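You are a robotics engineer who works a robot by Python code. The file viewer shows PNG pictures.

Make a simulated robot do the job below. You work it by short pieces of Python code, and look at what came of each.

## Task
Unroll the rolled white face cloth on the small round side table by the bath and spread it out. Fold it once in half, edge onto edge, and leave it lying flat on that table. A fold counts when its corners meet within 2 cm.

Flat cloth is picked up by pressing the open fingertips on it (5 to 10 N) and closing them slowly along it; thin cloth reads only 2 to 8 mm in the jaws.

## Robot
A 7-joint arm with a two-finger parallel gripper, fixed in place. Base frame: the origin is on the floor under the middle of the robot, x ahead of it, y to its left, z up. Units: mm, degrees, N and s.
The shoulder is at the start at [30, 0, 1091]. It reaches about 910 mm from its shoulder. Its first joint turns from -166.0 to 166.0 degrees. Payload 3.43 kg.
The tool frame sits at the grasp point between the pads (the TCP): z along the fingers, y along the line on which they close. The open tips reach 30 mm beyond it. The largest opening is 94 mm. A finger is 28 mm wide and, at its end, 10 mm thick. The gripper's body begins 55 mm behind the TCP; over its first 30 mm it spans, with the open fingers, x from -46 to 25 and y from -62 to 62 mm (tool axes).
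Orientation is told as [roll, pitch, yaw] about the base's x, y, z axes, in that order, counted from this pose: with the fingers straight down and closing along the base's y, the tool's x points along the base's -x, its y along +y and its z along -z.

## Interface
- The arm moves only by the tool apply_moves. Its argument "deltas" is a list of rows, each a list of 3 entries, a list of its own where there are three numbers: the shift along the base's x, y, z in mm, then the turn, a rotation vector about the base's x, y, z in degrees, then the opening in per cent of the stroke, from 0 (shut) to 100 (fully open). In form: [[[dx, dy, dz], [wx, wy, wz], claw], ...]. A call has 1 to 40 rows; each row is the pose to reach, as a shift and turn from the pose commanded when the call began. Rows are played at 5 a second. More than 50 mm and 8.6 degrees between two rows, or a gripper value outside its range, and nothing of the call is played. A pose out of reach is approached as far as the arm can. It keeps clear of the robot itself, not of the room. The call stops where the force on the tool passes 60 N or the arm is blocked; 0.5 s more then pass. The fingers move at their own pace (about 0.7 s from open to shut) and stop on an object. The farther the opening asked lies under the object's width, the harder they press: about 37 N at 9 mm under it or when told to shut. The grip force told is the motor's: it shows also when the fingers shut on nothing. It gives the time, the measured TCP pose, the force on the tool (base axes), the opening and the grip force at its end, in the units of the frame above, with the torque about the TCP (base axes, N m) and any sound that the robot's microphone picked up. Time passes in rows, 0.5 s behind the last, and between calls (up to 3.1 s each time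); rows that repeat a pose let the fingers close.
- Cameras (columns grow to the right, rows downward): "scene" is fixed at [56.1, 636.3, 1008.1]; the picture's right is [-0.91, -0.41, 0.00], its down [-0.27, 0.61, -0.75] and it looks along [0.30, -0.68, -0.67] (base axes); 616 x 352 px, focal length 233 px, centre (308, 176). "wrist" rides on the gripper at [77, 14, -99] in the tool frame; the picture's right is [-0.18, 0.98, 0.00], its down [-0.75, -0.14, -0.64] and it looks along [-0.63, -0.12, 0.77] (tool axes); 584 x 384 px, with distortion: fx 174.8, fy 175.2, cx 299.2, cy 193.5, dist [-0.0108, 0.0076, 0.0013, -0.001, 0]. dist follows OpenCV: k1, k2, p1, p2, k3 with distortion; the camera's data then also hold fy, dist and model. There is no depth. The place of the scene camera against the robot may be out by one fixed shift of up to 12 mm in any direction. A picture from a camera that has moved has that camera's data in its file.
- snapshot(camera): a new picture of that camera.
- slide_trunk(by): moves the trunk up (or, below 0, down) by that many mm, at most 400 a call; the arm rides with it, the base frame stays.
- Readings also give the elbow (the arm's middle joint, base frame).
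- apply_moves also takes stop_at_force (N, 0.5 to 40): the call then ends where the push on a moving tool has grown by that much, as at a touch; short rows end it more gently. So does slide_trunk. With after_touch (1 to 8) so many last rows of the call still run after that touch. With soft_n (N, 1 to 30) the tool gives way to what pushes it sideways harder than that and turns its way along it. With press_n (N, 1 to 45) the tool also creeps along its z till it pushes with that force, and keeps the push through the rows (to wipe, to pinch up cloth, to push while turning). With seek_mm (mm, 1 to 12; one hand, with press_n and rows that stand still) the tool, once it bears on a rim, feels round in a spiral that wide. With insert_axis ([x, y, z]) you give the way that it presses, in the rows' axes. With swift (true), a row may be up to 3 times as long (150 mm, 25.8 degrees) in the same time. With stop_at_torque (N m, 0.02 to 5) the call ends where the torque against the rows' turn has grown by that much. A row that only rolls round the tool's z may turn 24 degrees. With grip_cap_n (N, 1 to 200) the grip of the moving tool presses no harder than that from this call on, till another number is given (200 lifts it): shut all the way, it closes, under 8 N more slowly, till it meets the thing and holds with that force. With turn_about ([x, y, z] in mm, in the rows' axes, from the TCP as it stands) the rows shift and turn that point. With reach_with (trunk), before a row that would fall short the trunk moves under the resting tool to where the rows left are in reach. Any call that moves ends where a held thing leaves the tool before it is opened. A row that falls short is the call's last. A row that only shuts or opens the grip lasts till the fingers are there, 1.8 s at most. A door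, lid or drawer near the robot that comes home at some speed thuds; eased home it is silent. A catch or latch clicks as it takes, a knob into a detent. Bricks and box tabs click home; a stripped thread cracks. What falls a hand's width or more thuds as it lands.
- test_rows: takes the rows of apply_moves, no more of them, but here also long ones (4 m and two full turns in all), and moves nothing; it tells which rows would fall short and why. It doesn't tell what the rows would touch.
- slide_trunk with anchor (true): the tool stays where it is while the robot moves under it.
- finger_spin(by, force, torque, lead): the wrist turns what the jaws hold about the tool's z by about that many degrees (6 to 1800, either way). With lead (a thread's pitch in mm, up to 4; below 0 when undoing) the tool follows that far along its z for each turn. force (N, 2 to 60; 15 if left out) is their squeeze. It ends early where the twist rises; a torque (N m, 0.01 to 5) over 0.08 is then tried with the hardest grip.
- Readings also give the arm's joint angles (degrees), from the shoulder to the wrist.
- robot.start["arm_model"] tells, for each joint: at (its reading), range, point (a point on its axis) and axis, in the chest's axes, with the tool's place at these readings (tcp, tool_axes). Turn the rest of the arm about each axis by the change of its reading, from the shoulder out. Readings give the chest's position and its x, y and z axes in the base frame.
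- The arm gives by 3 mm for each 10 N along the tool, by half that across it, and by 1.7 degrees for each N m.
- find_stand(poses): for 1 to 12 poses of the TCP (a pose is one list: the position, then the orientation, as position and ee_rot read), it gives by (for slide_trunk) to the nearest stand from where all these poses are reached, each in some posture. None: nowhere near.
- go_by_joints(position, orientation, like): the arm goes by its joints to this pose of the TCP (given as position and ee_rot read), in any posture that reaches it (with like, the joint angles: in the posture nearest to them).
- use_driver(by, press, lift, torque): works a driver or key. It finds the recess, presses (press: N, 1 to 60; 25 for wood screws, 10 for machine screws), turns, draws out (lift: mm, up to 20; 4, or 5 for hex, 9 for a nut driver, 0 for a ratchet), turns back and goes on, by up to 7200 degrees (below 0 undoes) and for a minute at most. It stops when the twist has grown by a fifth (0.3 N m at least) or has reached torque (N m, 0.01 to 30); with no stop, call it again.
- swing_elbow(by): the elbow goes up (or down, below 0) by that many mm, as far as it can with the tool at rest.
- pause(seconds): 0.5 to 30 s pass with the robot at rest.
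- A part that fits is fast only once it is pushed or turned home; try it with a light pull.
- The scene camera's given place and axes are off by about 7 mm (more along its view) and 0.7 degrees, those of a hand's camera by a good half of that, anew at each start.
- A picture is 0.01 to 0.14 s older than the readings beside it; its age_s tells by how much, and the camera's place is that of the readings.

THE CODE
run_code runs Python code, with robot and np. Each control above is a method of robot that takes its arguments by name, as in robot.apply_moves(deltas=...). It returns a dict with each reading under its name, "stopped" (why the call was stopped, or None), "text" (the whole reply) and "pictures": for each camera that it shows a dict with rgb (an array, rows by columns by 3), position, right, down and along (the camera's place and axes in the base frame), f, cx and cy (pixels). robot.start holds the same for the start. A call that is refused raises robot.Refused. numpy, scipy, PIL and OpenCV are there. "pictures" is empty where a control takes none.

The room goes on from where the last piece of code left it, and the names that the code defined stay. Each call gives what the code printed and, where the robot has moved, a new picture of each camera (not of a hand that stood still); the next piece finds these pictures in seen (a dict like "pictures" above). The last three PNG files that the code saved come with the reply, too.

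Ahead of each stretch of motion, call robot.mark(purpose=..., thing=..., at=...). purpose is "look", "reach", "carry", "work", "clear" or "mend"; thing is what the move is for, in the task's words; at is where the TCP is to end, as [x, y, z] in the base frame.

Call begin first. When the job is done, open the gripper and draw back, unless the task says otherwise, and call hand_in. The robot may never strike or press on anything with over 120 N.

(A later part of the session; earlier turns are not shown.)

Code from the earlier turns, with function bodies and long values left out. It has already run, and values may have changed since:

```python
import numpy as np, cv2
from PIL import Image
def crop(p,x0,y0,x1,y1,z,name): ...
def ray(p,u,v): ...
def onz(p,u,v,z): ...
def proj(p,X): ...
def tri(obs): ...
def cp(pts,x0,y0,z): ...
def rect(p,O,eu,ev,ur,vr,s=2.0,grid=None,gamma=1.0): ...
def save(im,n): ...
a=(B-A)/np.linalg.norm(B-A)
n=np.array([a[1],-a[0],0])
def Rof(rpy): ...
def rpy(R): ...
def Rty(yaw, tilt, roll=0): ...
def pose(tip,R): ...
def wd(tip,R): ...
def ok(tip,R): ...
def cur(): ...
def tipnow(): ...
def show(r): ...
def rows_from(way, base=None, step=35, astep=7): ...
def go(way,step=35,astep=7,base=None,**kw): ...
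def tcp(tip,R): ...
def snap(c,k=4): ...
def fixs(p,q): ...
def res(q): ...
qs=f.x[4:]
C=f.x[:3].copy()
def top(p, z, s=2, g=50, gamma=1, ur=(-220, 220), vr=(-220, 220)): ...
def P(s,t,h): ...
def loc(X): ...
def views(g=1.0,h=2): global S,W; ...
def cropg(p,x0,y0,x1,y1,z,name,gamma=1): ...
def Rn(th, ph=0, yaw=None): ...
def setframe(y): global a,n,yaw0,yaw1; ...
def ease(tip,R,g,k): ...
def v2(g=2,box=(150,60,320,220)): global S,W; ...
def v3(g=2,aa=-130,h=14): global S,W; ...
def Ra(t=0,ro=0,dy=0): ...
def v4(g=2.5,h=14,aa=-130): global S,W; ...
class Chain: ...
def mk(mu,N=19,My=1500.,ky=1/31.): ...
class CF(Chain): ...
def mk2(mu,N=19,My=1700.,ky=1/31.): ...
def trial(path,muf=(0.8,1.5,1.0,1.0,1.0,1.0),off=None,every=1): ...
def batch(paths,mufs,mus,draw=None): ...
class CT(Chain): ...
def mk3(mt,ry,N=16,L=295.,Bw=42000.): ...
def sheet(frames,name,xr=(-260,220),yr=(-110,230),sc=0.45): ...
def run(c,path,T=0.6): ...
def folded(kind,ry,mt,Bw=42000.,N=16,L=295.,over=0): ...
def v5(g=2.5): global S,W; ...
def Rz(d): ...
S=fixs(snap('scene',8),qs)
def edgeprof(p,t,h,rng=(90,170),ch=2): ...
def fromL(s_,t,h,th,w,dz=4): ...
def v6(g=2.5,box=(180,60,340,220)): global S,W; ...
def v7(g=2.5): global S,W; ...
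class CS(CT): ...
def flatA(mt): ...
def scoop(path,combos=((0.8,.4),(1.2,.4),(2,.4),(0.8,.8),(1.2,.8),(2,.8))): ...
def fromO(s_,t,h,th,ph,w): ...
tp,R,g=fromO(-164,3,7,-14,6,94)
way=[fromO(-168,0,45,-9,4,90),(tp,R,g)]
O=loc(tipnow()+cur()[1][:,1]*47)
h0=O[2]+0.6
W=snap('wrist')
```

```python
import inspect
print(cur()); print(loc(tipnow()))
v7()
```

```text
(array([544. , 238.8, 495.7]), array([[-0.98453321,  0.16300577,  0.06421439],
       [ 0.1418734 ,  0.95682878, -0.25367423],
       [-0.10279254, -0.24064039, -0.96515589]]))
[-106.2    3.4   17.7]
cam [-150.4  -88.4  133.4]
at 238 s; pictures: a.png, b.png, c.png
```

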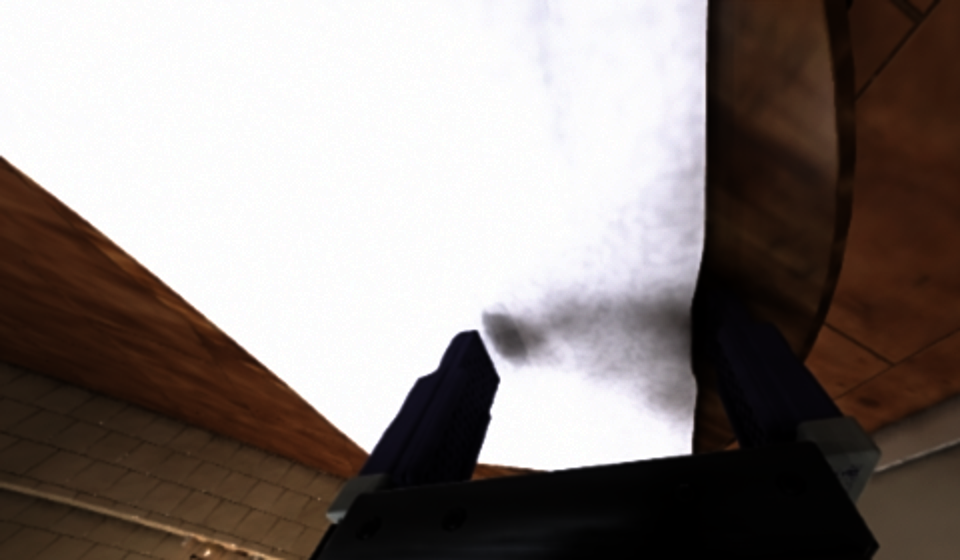

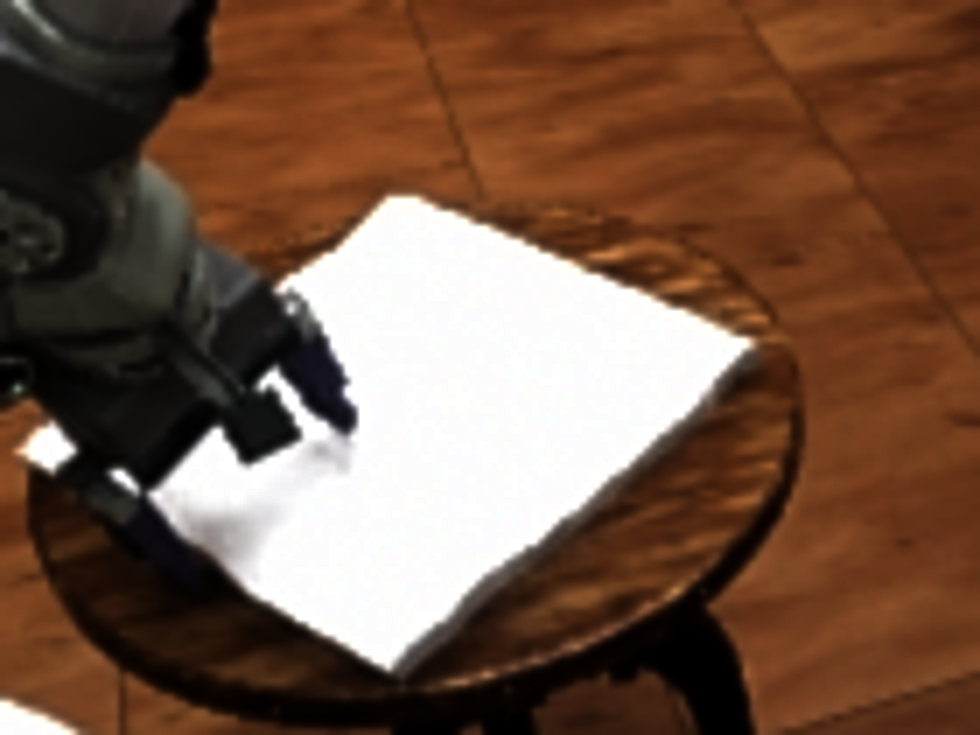

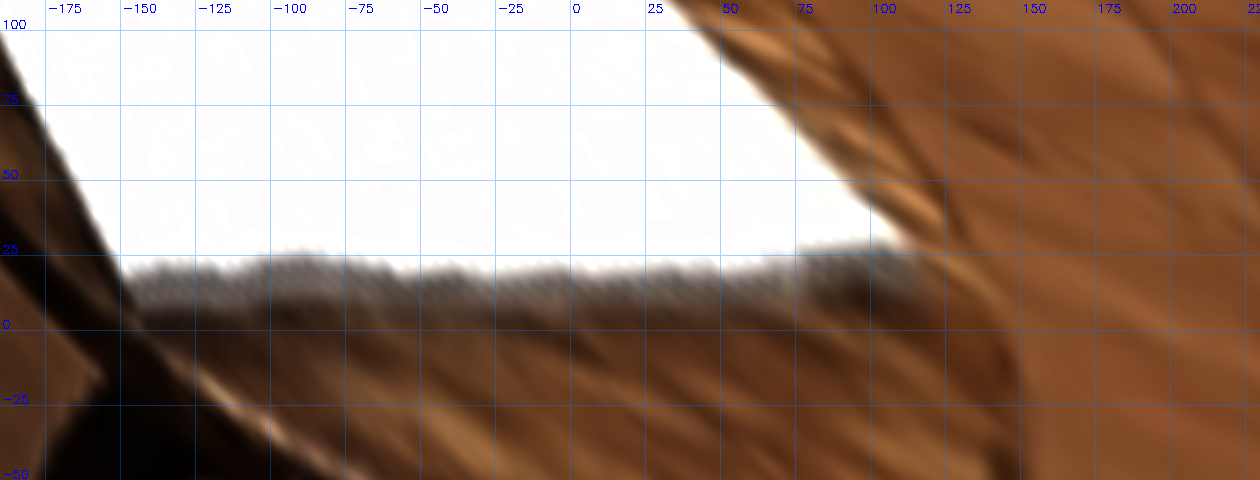

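```python
way=[fromO(-150.5,3,11,-14,6,94),fromO(-149,3,17,-14,6,94),fromO(-146.5,3,24,-14,6,94),fromO(-141,3,33,-13,5,94),fromO(-134,3,40,-12,4,94)]
robot.mark(purpose='reach',thing='edge of the face cloth',at=tcp(way[-1][0],way[-1][1]))
go(way,step=5)
v7()
```

```text
{'stopped': None, 'clock': 240.6, 'position': [540.0, 219.4, 528.3], 'ee_rot': [-12.2, -3.8, -9.2], 'force': [0.8, -0.2, 0.9], 'moment': [0.0, -0.01, 0.0], 'grip_width': 94.0, 'gripper_force': 0.1, 'joint angles': [-41.0, 85.8, -23.4, 66.4, 20.8, 36.8, 29.8], 'trunk travel left (down, up)': [-1.0, 589.0]} tip [540.9 212.8 499. ]
cam [-127.3  -85.2  167.6]
at 241 s; pictures: scene, wrist, a.png, b.png, c.png
```

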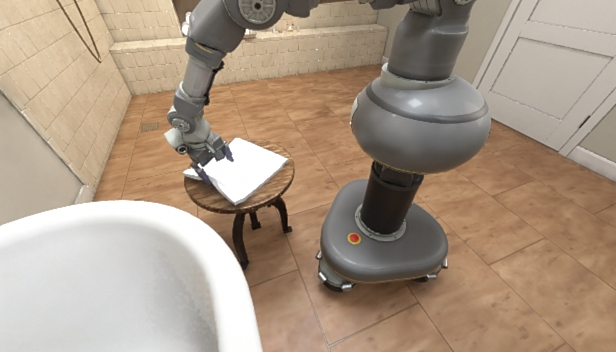

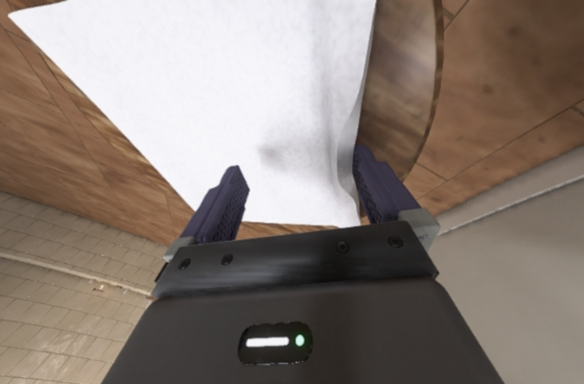

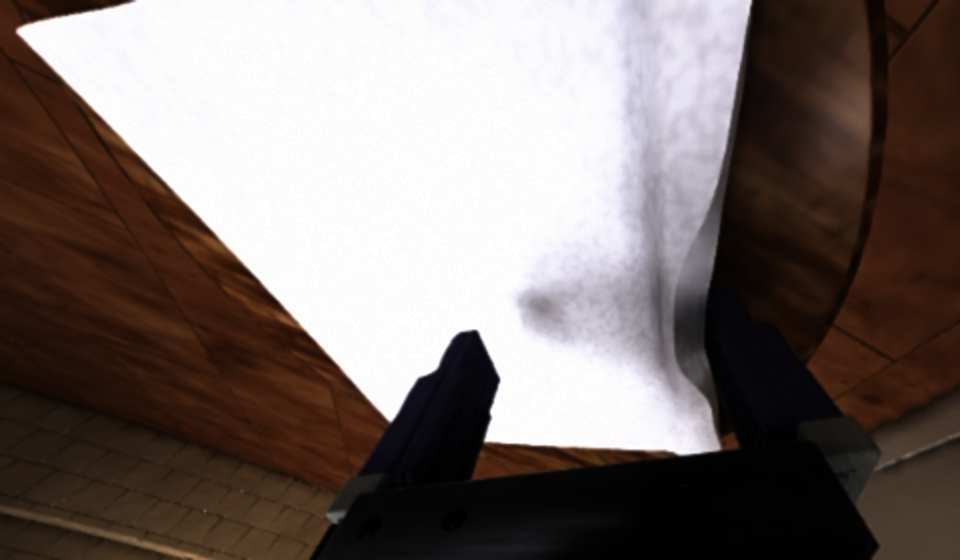

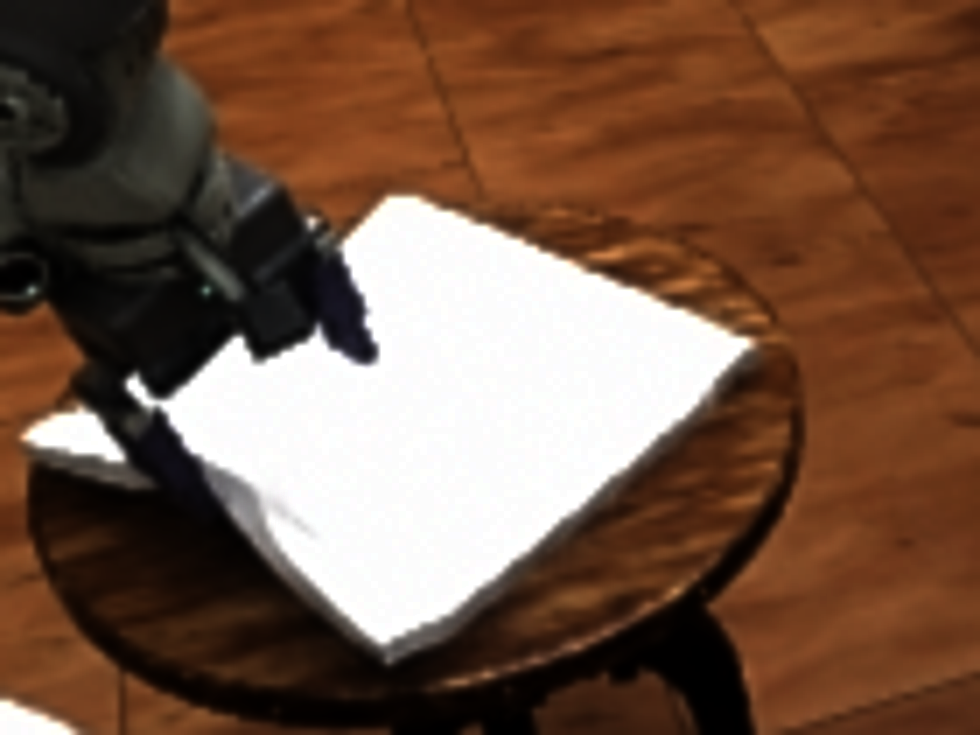

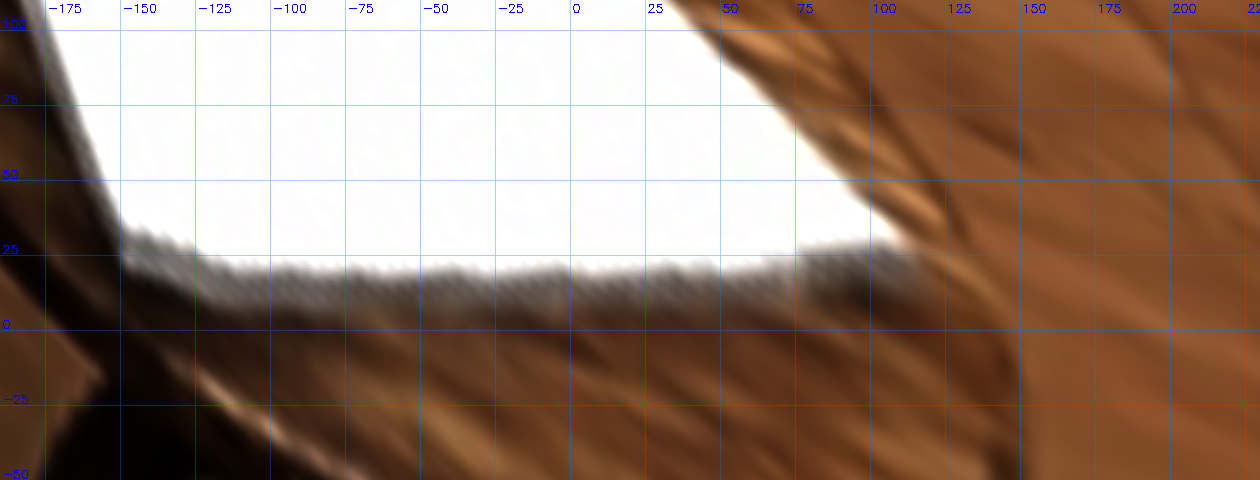

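```python
way=[fromO(-127,3,40,-11,3,85),fromO(-122,3,35,-9,2,72),fromO(-119.5,3,28,-7,1,60),fromO(-118,3,22,-6,0,52)]
robot.mark(purpose='reach',thing='edge of the face cloth',at=tcp(way[-1][0],way[-1][1]))
go(way,step=5)
v7()
```

```text
{'stopped': None, 'clock': 242.6, 'position': [544.1, 220.1, 504.2], 'ee_rot': [-6.1, 0.1, -10.1], 'force': [0.2, 0.1, -0.1], 'moment': [0.01, -0.02, -0.02], 'grip_width': 54.4, 'gripper_force': 0.2, 'joint angles': [-34.6, 88.1, -17.6, 62.2, 22.6, 36.3, 24.4], 'trunk travel left (down, up)': [-1.0, 589.0]} tip [543.5 217.  474.4]
cam [-120.   -73.3  151.8]
at 243 s; pictures: scene, wrist, a.png, b.png, c.png
```

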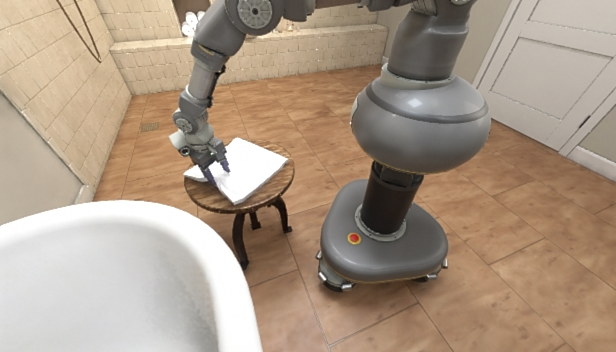

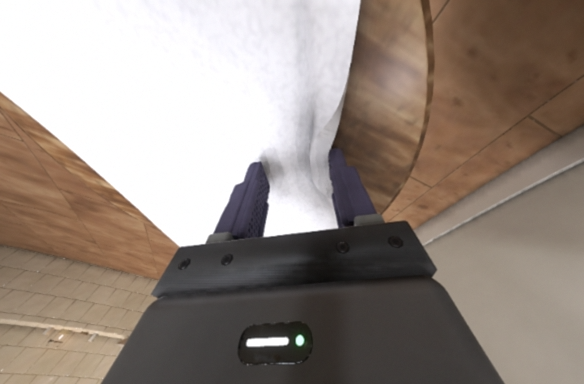

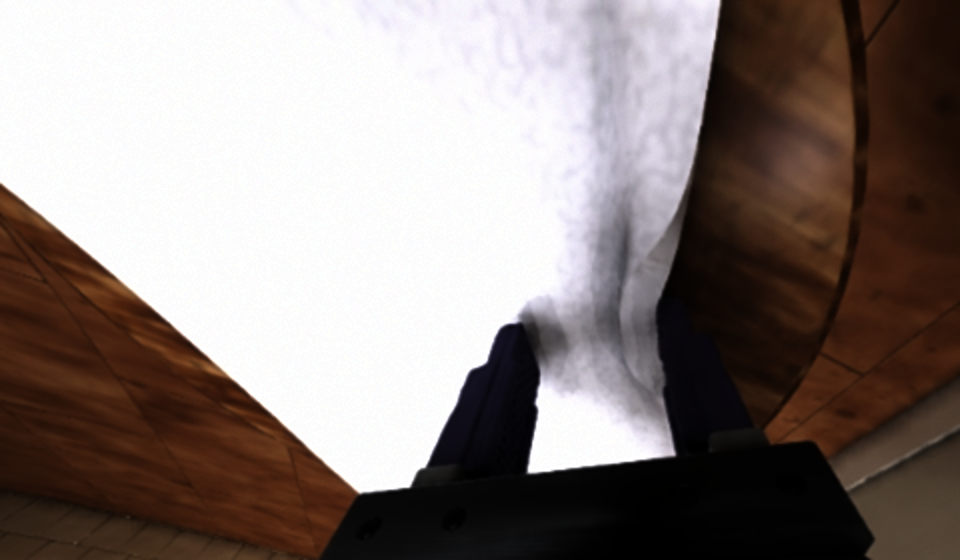

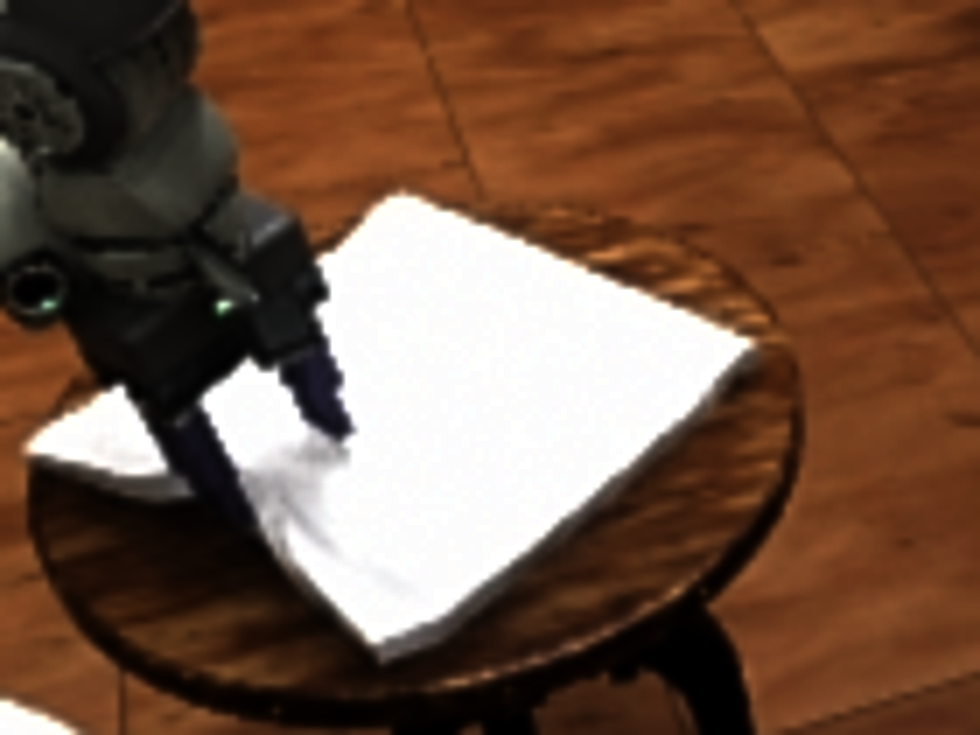

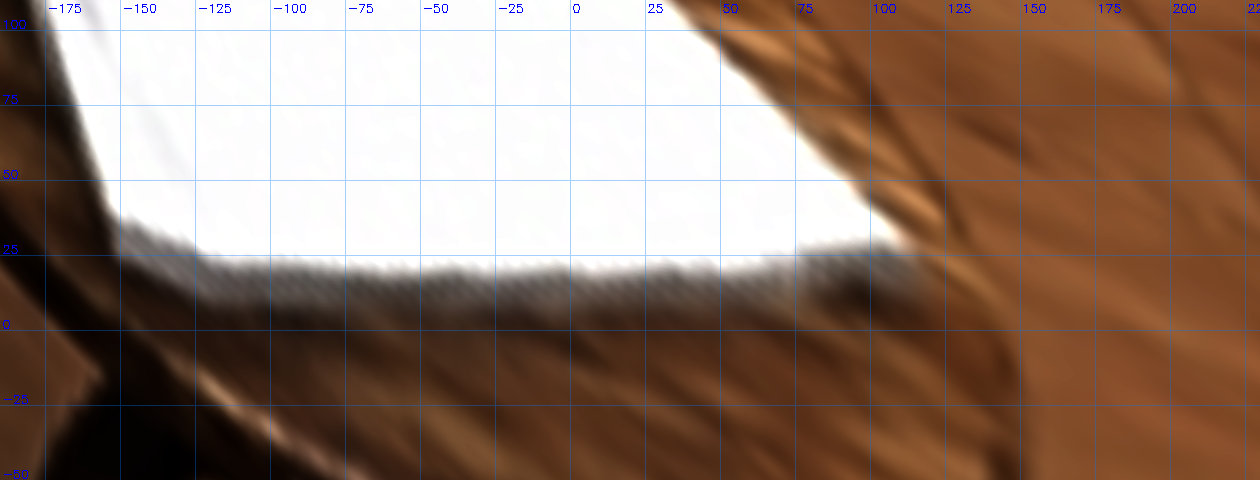

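```python
def ona(p,u,v,t):
    o,d=ray(p,u,v)
    k=(t-(o-C)@a)/(d@a);return loc(o+k*d)
cropg(W,240,90,380,230,7,'a.png',1.8)
for uv in [(310,165),(320,165),(329,165),(312,175),(320,175),(329,175)]:
    print(uv,ona(W,*uv,3))
for h in [22,30,40,50,60]:
    print(h,[np.round(proj(W,P(-118-(h-22)*0.105,t,h)),1) for t in (-11,3,17)])
```

```text
(310, 165) [-101.3    3.    25.2]
(320, 165) [-109.7    3.    26.8]
(329, 165) [-117.     3.    28.3]
(312, 175) [-103.7    3.    40.2]
(320, 175) [-109.9    3.    41.2]
(329, 175) [-116.7    3.    42.3]
22 [array([[328.7, 145.4]]), array([[330. , 160.9]]), array([[331.2, 174.7]])]
30 [array([[330.1, 150. ]]), array([[331.4, 165.9]]), array([[332.5, 180. ]])]
40 [array([[332. , 156.4]]), array([[333.2, 172.9]]), array([[334.3, 187.3]])]
50 [array([[334.2, 163.7]]), array([[335.3, 180.7]]), array([[336.3, 195.4]])]
60 [array([[336.6, 172.1]]), array([[337.7, 189.5]]), array([[338.6, 204.6]])]
at 243 s; pictures: a.png
```

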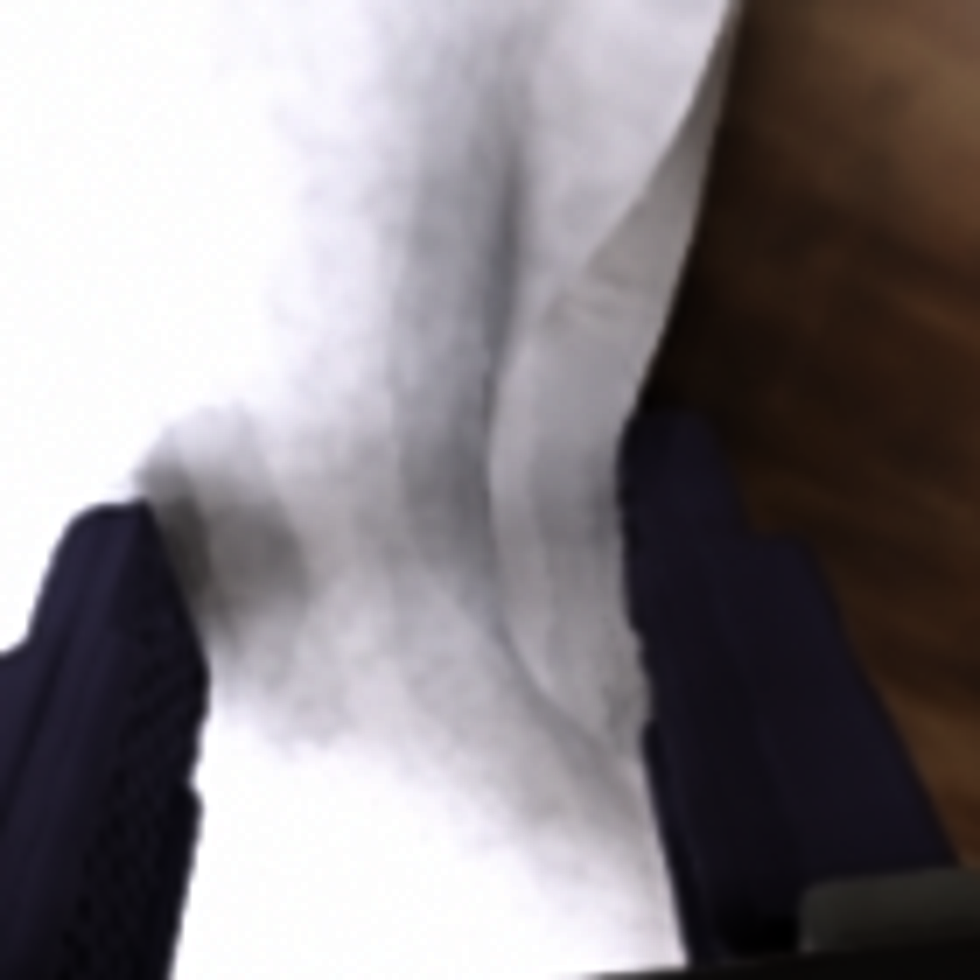

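```python
import time
def foldsim(paths,mts=(0.3,0.6),ry=(23,),T=0.45):
    combos=[(i,m,r) for i in range(len(paths)) for m in mts for r in ry]
    c=flatA([m for _,m,_ in combos]);c.fin=None;c.ty=np.array([[c.l/r] for *_,r in combos])
    c.grab(0);c.move(-122,15,-40,0.2);c.move(-110,22,-84,0.2)
    fr=[];dt=5e-4
    for j in range(len(paths[0])):
        g0=c.g.copy();g1=np.array([[paths[i][j][0],paths[i][j][1],np.radians(-90-paths[i][j][2])] for i,_,_ in combos]);K=int(T/dt)
        for k in range(1,K+1):
            g=g0+(g1-g0)*k/K;d=np.stack([np.cos(g[:,2]),np.sin(g[:,2])],1)
            c.step(dt,{1:g[:,:2],0:g[:,:2]-c.l*d})
        c.g=g1;fr.append(c.x.copy())
    held=c.x.copy();c.rest(0.8);fr.append(c.x.copy())
    for b,cb in enumerate(combos): print(cb,'held top',held[b,0].round(),'end top',c.x[b,0].round(),'bottom',c.x[b,-1].round(),'maxh',c.x[b,:,1].max().round(),'minx',c.x[b,:,0].min().round())
    sheet(fr,'a.png',(-150,190),(-10,170),0.5 if len(combos)<=8 else 0.35);return c
t0=time.time()
A=[(-90,70,0),(-40,120,12),(25,130,32),(80,95,52),(112,42,65)]
B=[(-85,55,8),(-30,85,25),(30,88,42),(80,68,56),(112,42,65)]
D=[(-80,45,15),(-30,60,40),(30,62,55),(80,55,62),(112,42,65)]
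c=foldsim([A,B,D]);print(time.time()-t0)
```

```text
(0, 0.3, 23) held top [130.  51.] end top [138.  25.] bottom [142.   6.] maxh 25.0 minx 2.0
(0, 0.6, 23) held top [130.  51.] end top [134.  24.] bottom [138.   6.] maxh 27.0 minx -3.0
(1, 0.3, 23) held top [130.  51.] end top [134.  21.] bottom [180.   6.] maxh 23.0 minx 20.0
(1, 0.6, 23) held top [130.  51.] end top [126.  23.] bottom [141.   6.] maxh 25.0 minx -0.0
(2, 0.3, 23) held top [130.  51.] end top [130.  19.] bottom [206. -30.] maxh 34.0 minx 54.0
(2, 0.6, 23) held top [130.  51.] end top [107.  20.] bottom [153.   6.] maxh 33.0 minx -4.0
8.032124280929565
at 243 s; pictures: a.png
```

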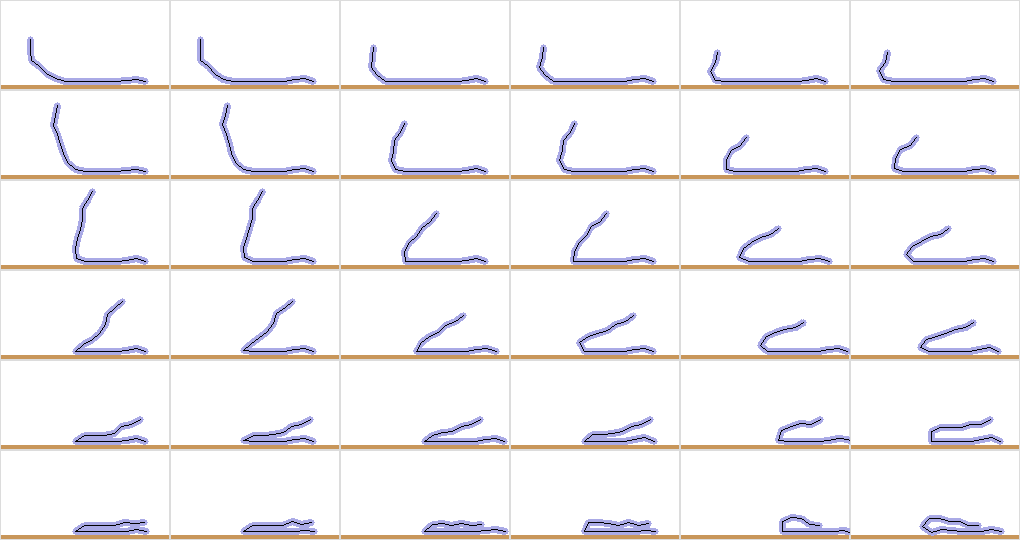

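```python
R=Rn(-4,0)
way=[(P(-94,3,23),Rn(-5,0),42),(P(-99,3,21),R,28),(P(-104,3,20),R,14),(P(-108,3,19.5),R,0),(P(-109,3,19.5),R,0,4)]
robot.mark(purpose='reach',thing='edge of the face cloth',at=tcp(way[-1][0],way[-1][1]))
go(way,step=10,grip_cap_n=20)
v7()
```

```text
{'stopped': None, 'clock': 244.7, 'position': [546.9, 237.0, 497.3], 'ee_rot': [-3.9, -0.1, -10.0], 'force': [0.6, 1.0, 0.2], 'moment': [0.03, -0.02, 0.05], 'grip_width': 10.7, 'gripper_force': 17.4, 'joint angles': [-34.4, 89.3, -16.3, 59.6, 23.1, 36.1, 24.4], 'trunk travel left (down, up)': [-1.0, 589.0]} tip [546.6 235.  467.4]
cam [-133.   -74.3  146.5]
at 245 s; pictures: scene, wrist, a.png, b.png, c.png
```

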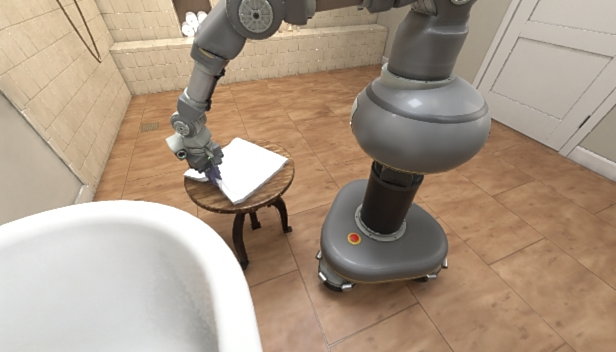

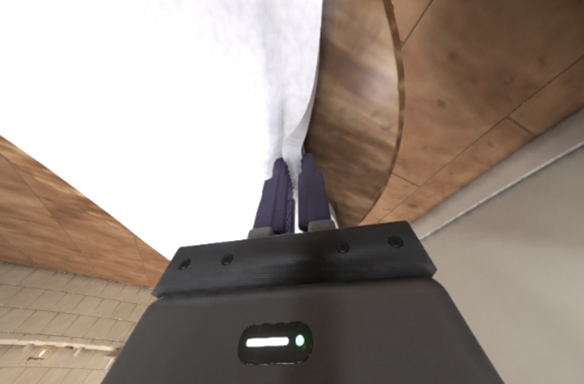

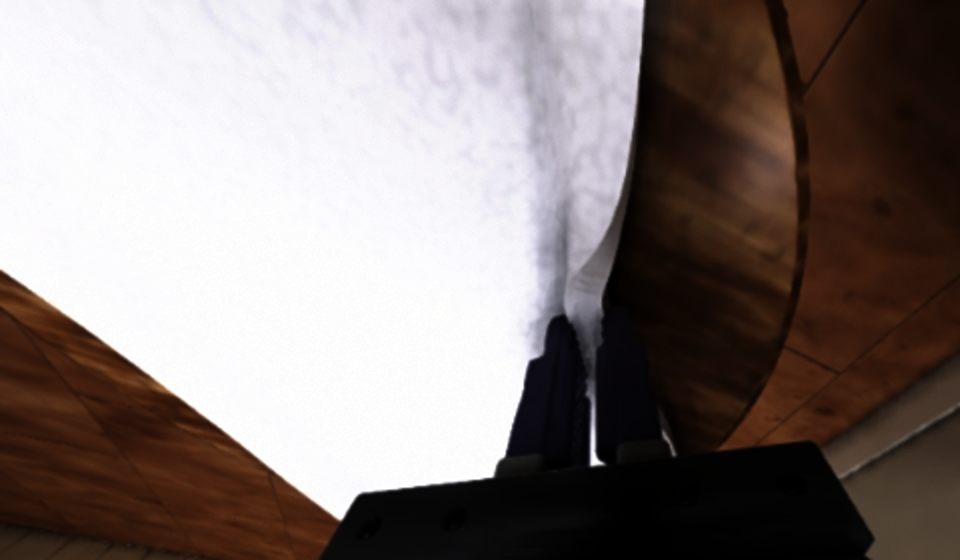

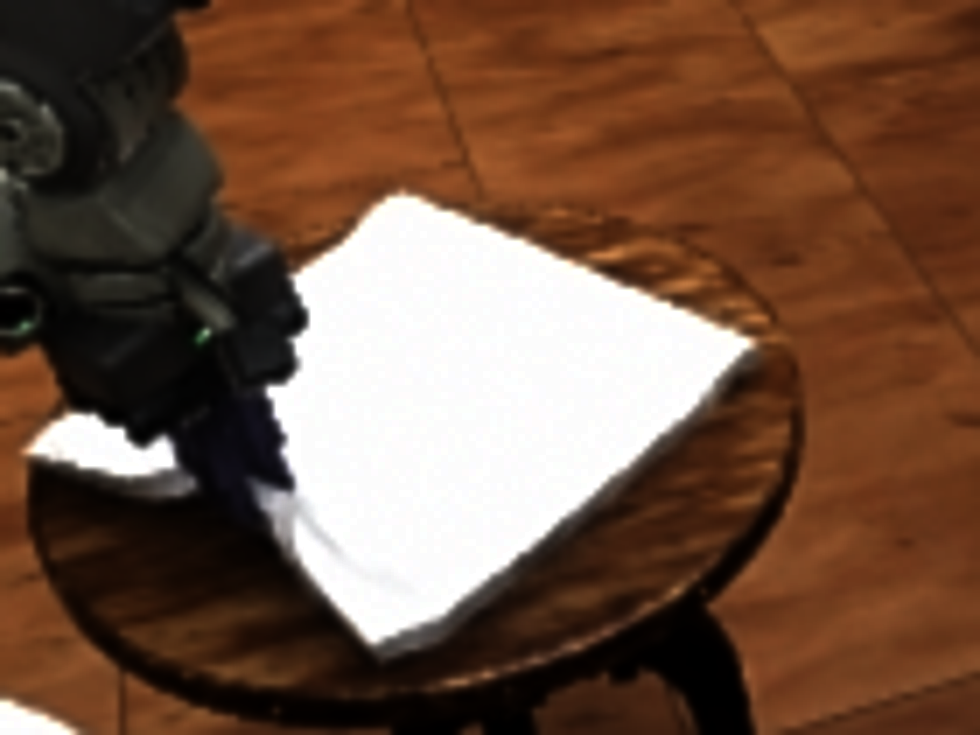

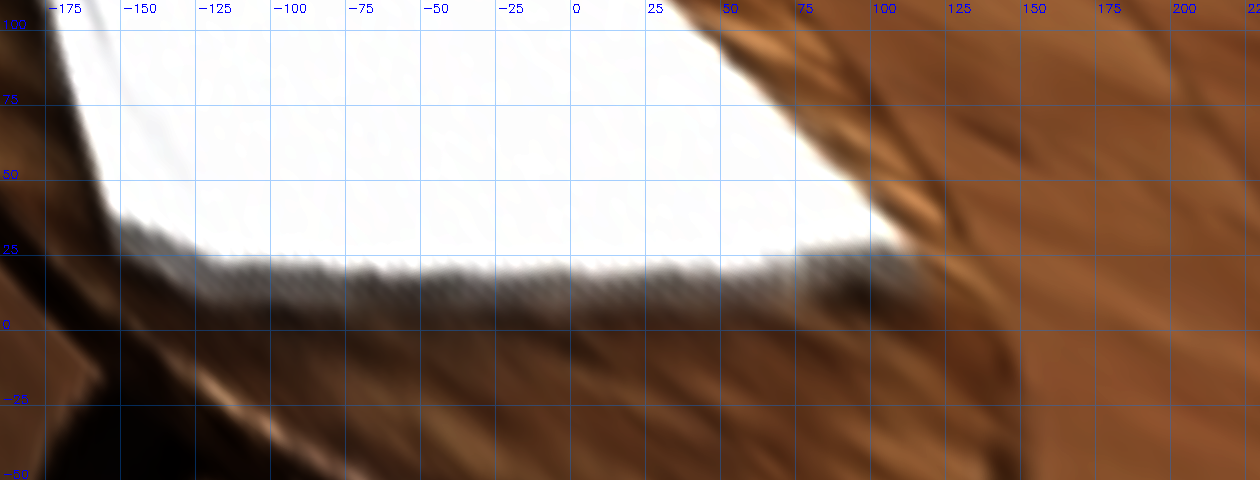

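```python
pts=[(-104,42,-2),(-92,68,0),(-70,97,5),(-43,117,12),(-12,127,22),(20,126,32),(50,113,42),(75,92,52),(94,65,60),(104,44,65)]
wayall=[(P(s_,3,h),Rn(th,0),0) for s_,h,th in pts]
print([round(wd(w[0],w[1])) for w in wayall])
print(robot.test_rows(deltas=rows_from(wayall,None,20,6))['text'])
way=wayall[:7]
robot.mark(purpose='work',thing='face cloth: fold edge onto edge',at=tcp(wayall[-1][0],wayall[-1][1]))
go(way,step=14,astep=4)
v7()
```

```text
[627, 606, 575, 547, 525, 520, 532, 561, 596, 623]
every row is in reach
{'stopped': None, 'clock': 249.3, 'position': [516.6, 56.7, 584.3], 'ee_rot': [41.7, 0.0, -10.3], 'force': [-0.4, -0.6, -0.1], 'moment': [-0.16, 0.0, -0.01], 'grip_width': 10.2, 'gripper_force': 18.9, 'joint angles': [36.2, 81.5, 33.9, 94.4, 18.5, 20.1, -34.3], 'trunk travel left (down, up)': [-1.0, 589.0]} tip [520.2  76.3 561.9]
cam [125.2 -74.4 220.2]
at 250 s; pictures: scene, wrist, a.png, b.png, c.png
```

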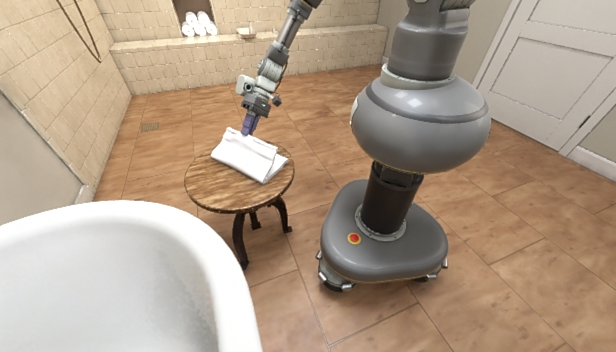

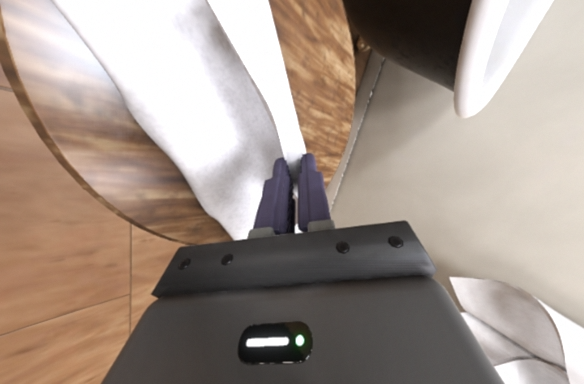

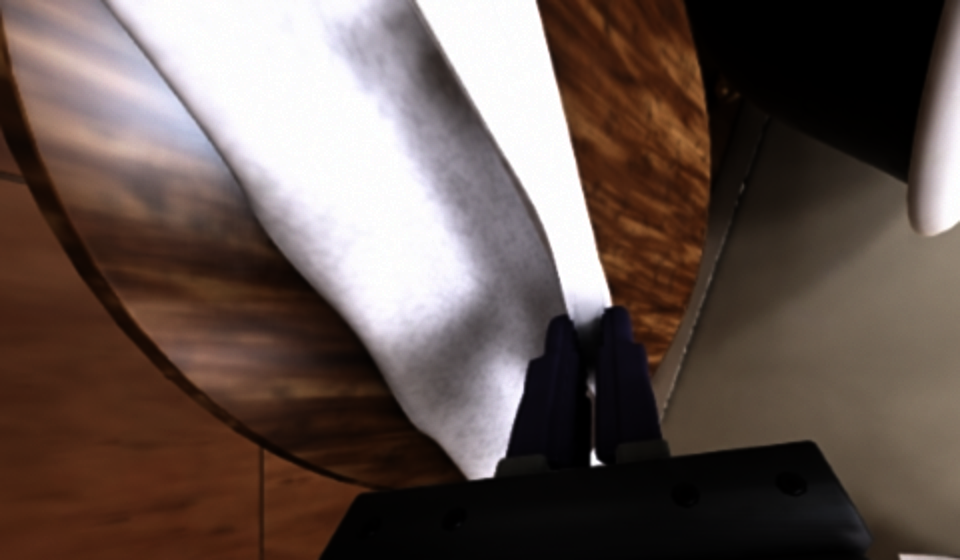

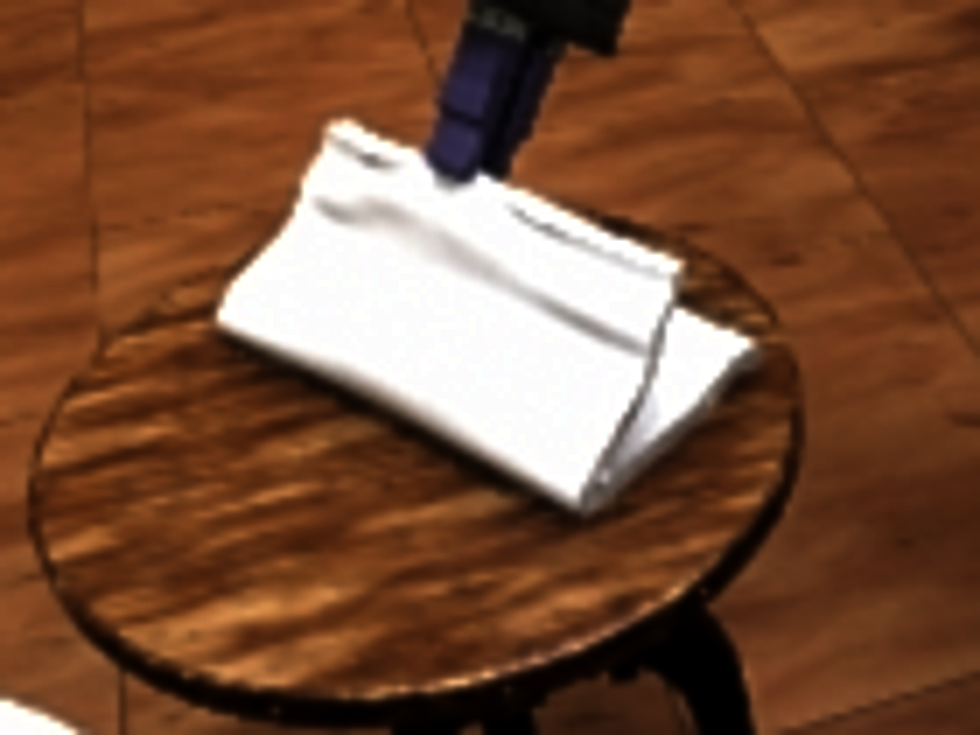

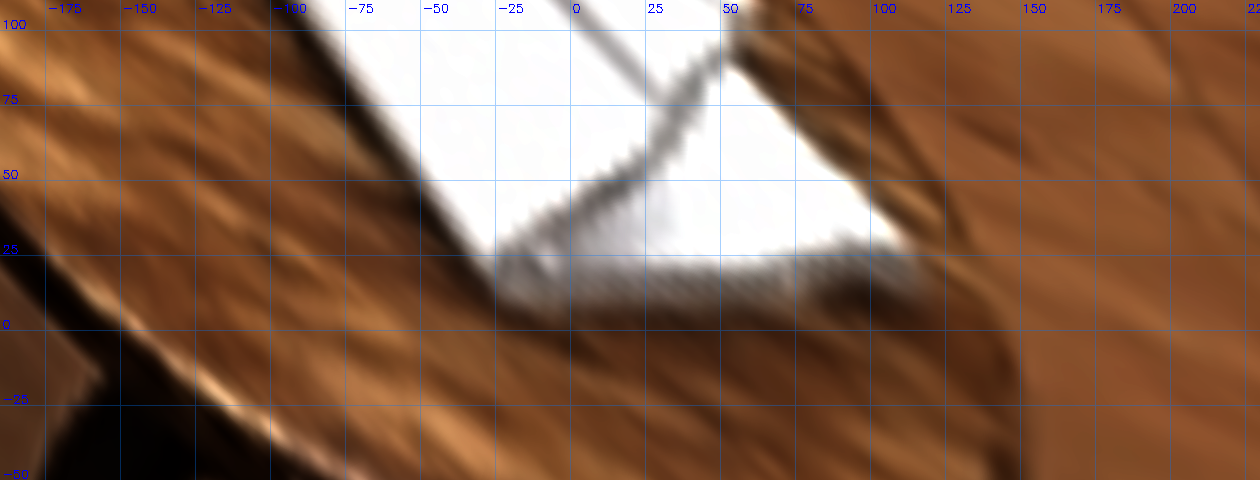

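```python
save(top(W,449+14,2.2,25,2,ur=(-60,210),vr=(-200,200)),'a.png')
save(top(S,449+14,2.2,25,2,ur=(-60,210),vr=(-200,200)),'b.png')
save(rect(S,P(0,-127,0),n,[0,0,1],(-60,180),(-20,160),4,20,2),'c.png')
```

```text
at 250 s; pictures: a.png, b.png, c.png
```

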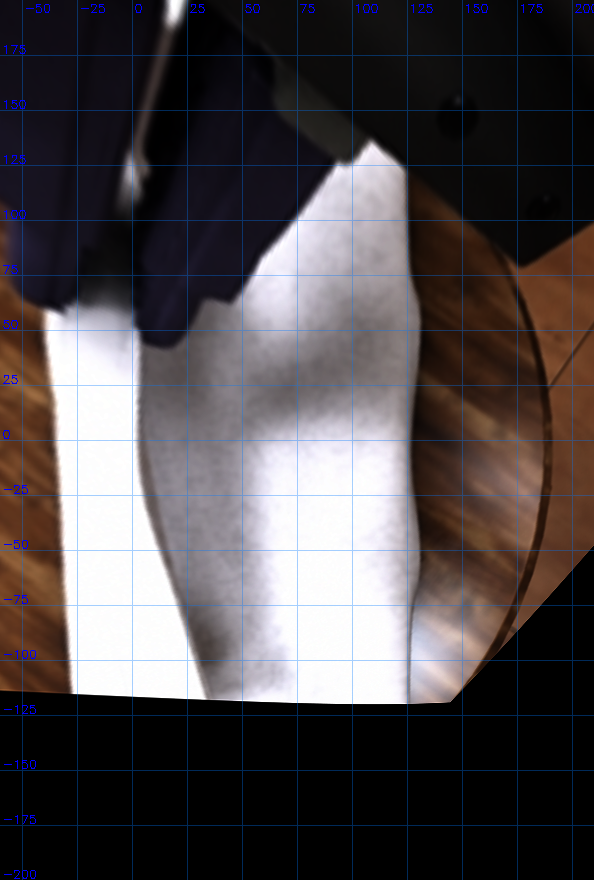

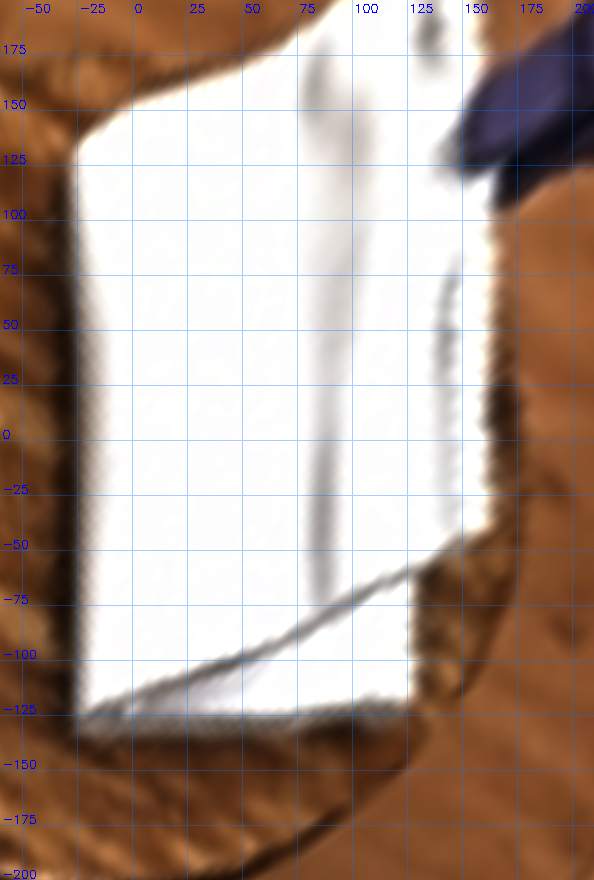

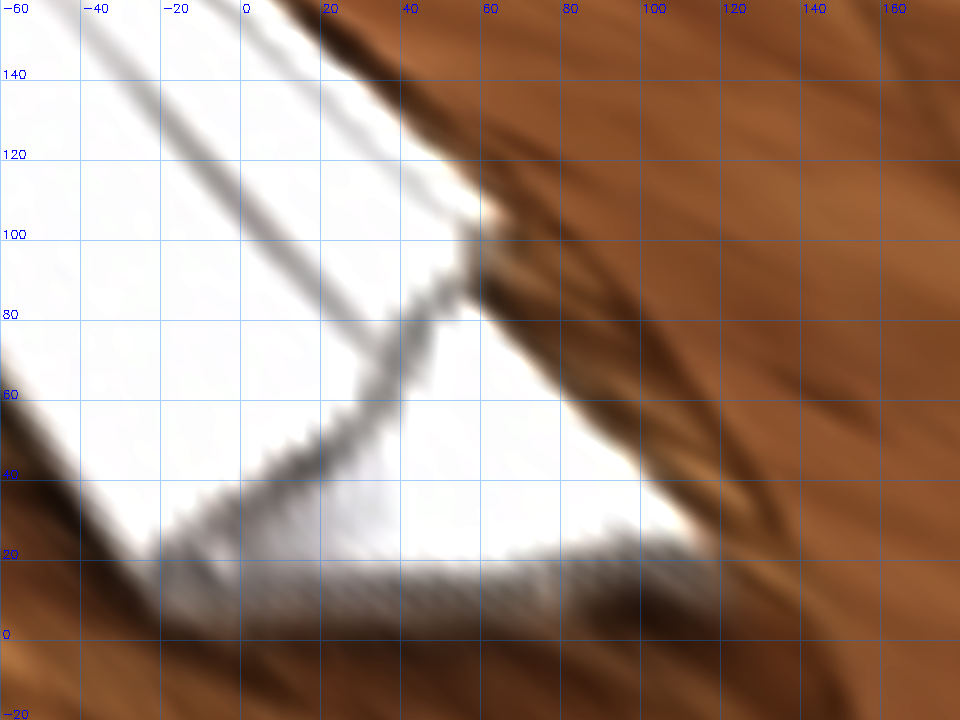

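```python
Ss=[fixs(snap('scene'),qs) for i in range(6)]
Sm=dict(Ss[0]);Sm['rgb']=np.mean([x['rgb'] for x in Ss],0).round().astype(np.uint8)
save(rect(Sm,P(0,131,0),n,[0,0,1],(-60,180),(-20,160),4,20,2),'a.png')
cropg(Sm,235,135,295,190,16,'b.png',3)
save(rect(Sm,P(0,-127,0),n,[0,0,1],(-60,180),(-20,160),4,None,4),'c.png')
print(loc(S['position']))
```

```text
[-415.2 -558.6  564.9]
at 250 s; pictures: a.png, b.png, c.png
```

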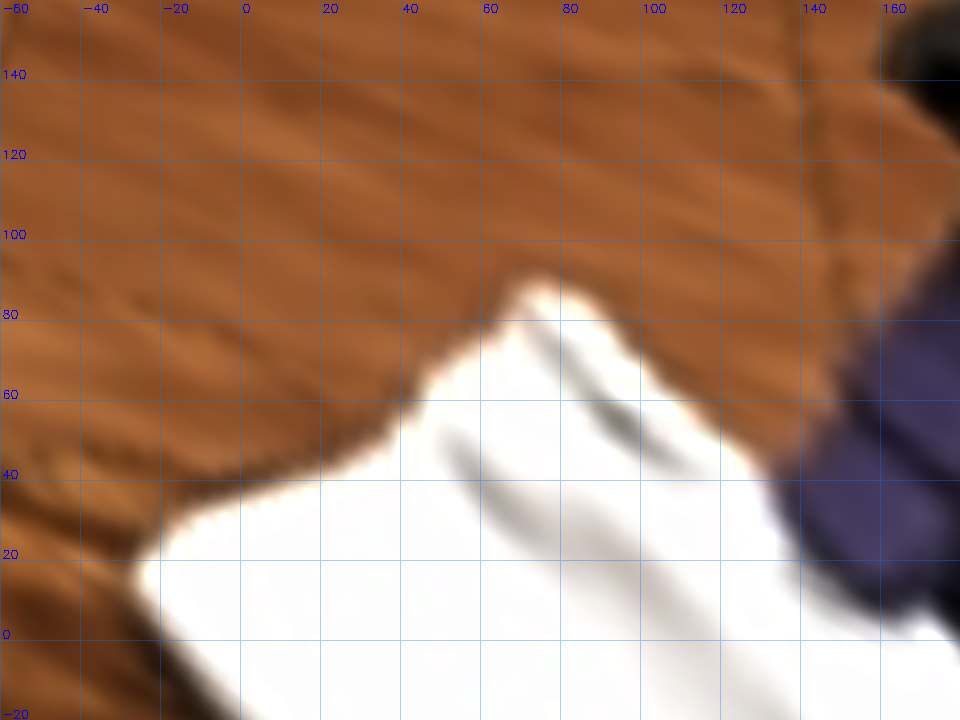

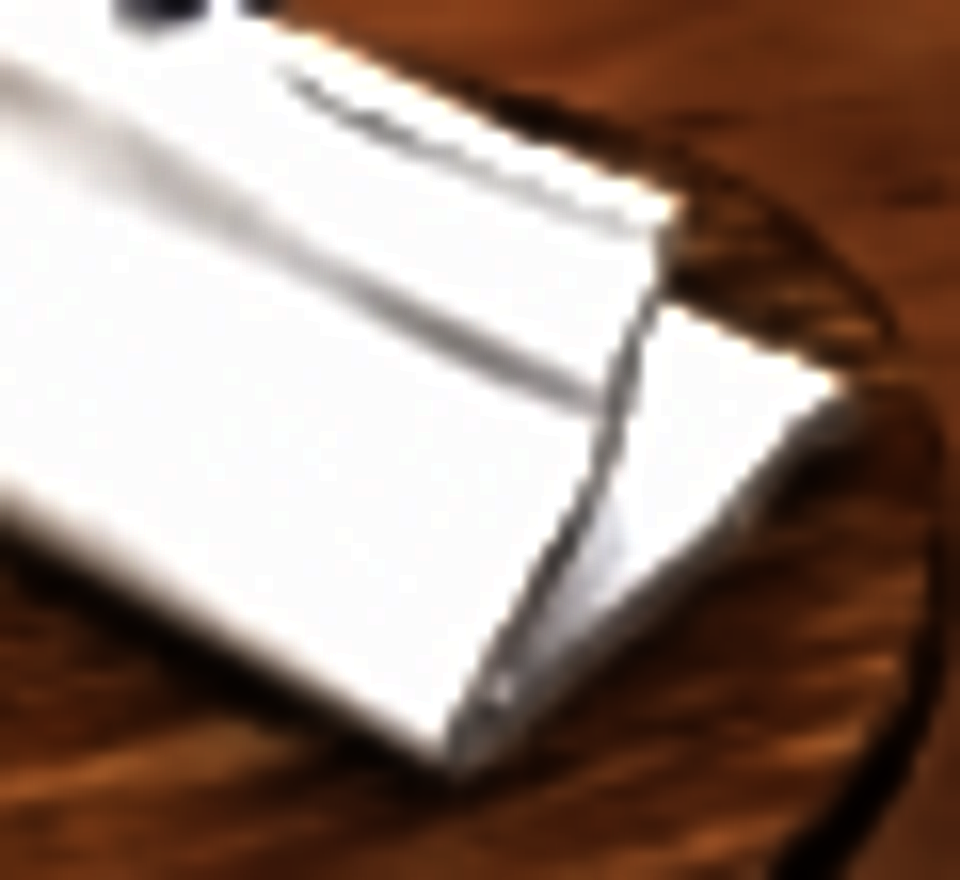

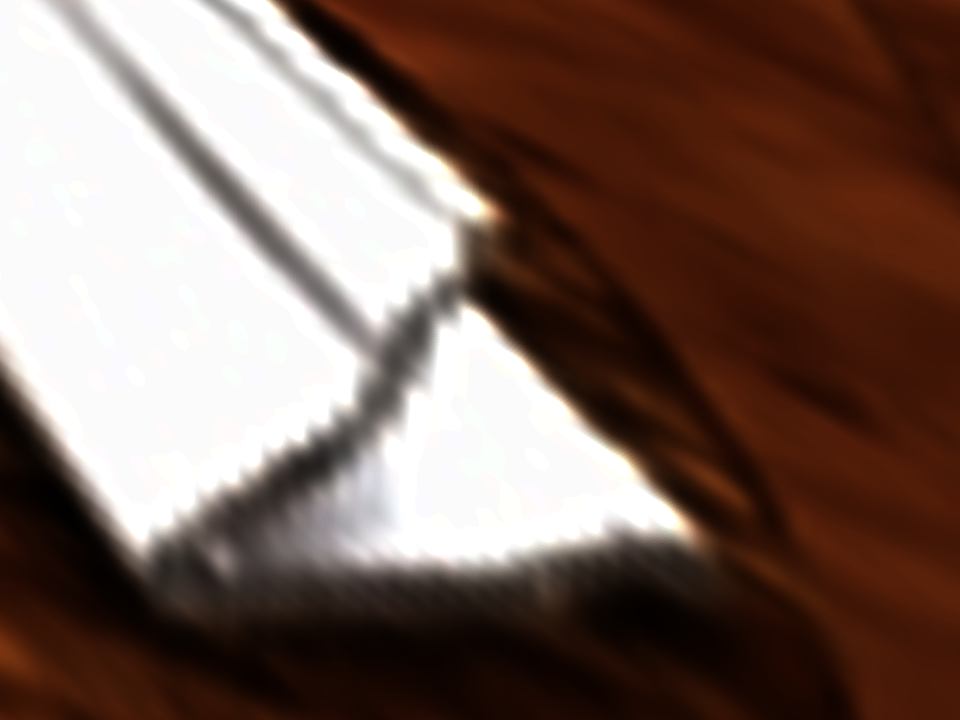

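```python
p,R=cur();tp=tipnow()
def over(Pc,x0,y0,x1,y1,z,name,g,pts,lines=()):
    im=np.array(Image.fromarray(Pc['rgb']).crop((x0,y0,x1,y1)).resize(((x1-x0)*z,(y1-y0)*z),Image.BICUBIC));im=np.ascontiguousarray((255*(im/255.)**g).astype(np.uint8))
    T=lambda X:((proj(Pc,X)-[x0,y0]+0.5)*z).round().astype(np.int32)
    for X,c in pts: cv2.circle(im,tuple(int(v) for v in T(X)[0]),3,c,-1)
    for X,c in lines: cv2.polylines(im,[T(np.array(X))],False,c,1)
    save(im,name)
pts=[(tp-d*R[:,2]+R[:,0]*x_+R[:,1]*y_,c) for d,c in[(0,(255,0,0)),(10,(0,200,0)),(20,(0,0,255)),(30,(255,160,0))] for x_ in(-14,14) for y_ in (5,15)]
ln=[([tp-d*R[:,2]+R[:,0]*x_+R[:,1]*7 for x_ in np.linspace(-130,130,9)],c) for d,c in[(0,(255,0,0)),(10,(0,200,0)),(20,(0,0,255))]]
over(Sm,205,105,295,190,11,'a.png',2.5,pts,ln)
pts=[(tp-d*R[:,2]+R[:,0]*x_+R[:,1]*y_,c) for d,c in[(0,(255,0,0)),(10,(0,200,0)),(20,(0,0,255)),(30,(255,160,0))] for x_ in(-14,14) for y_ in (-5,5)]
over(W,240,100,360,240,7,'b.png',1.2,pts)
print(R[:,1]@n,R[:,0]@a)
```

```text
-0.7466279475539267 -0.9999862922474265
at 250 s; pictures: a.png, b.png
```

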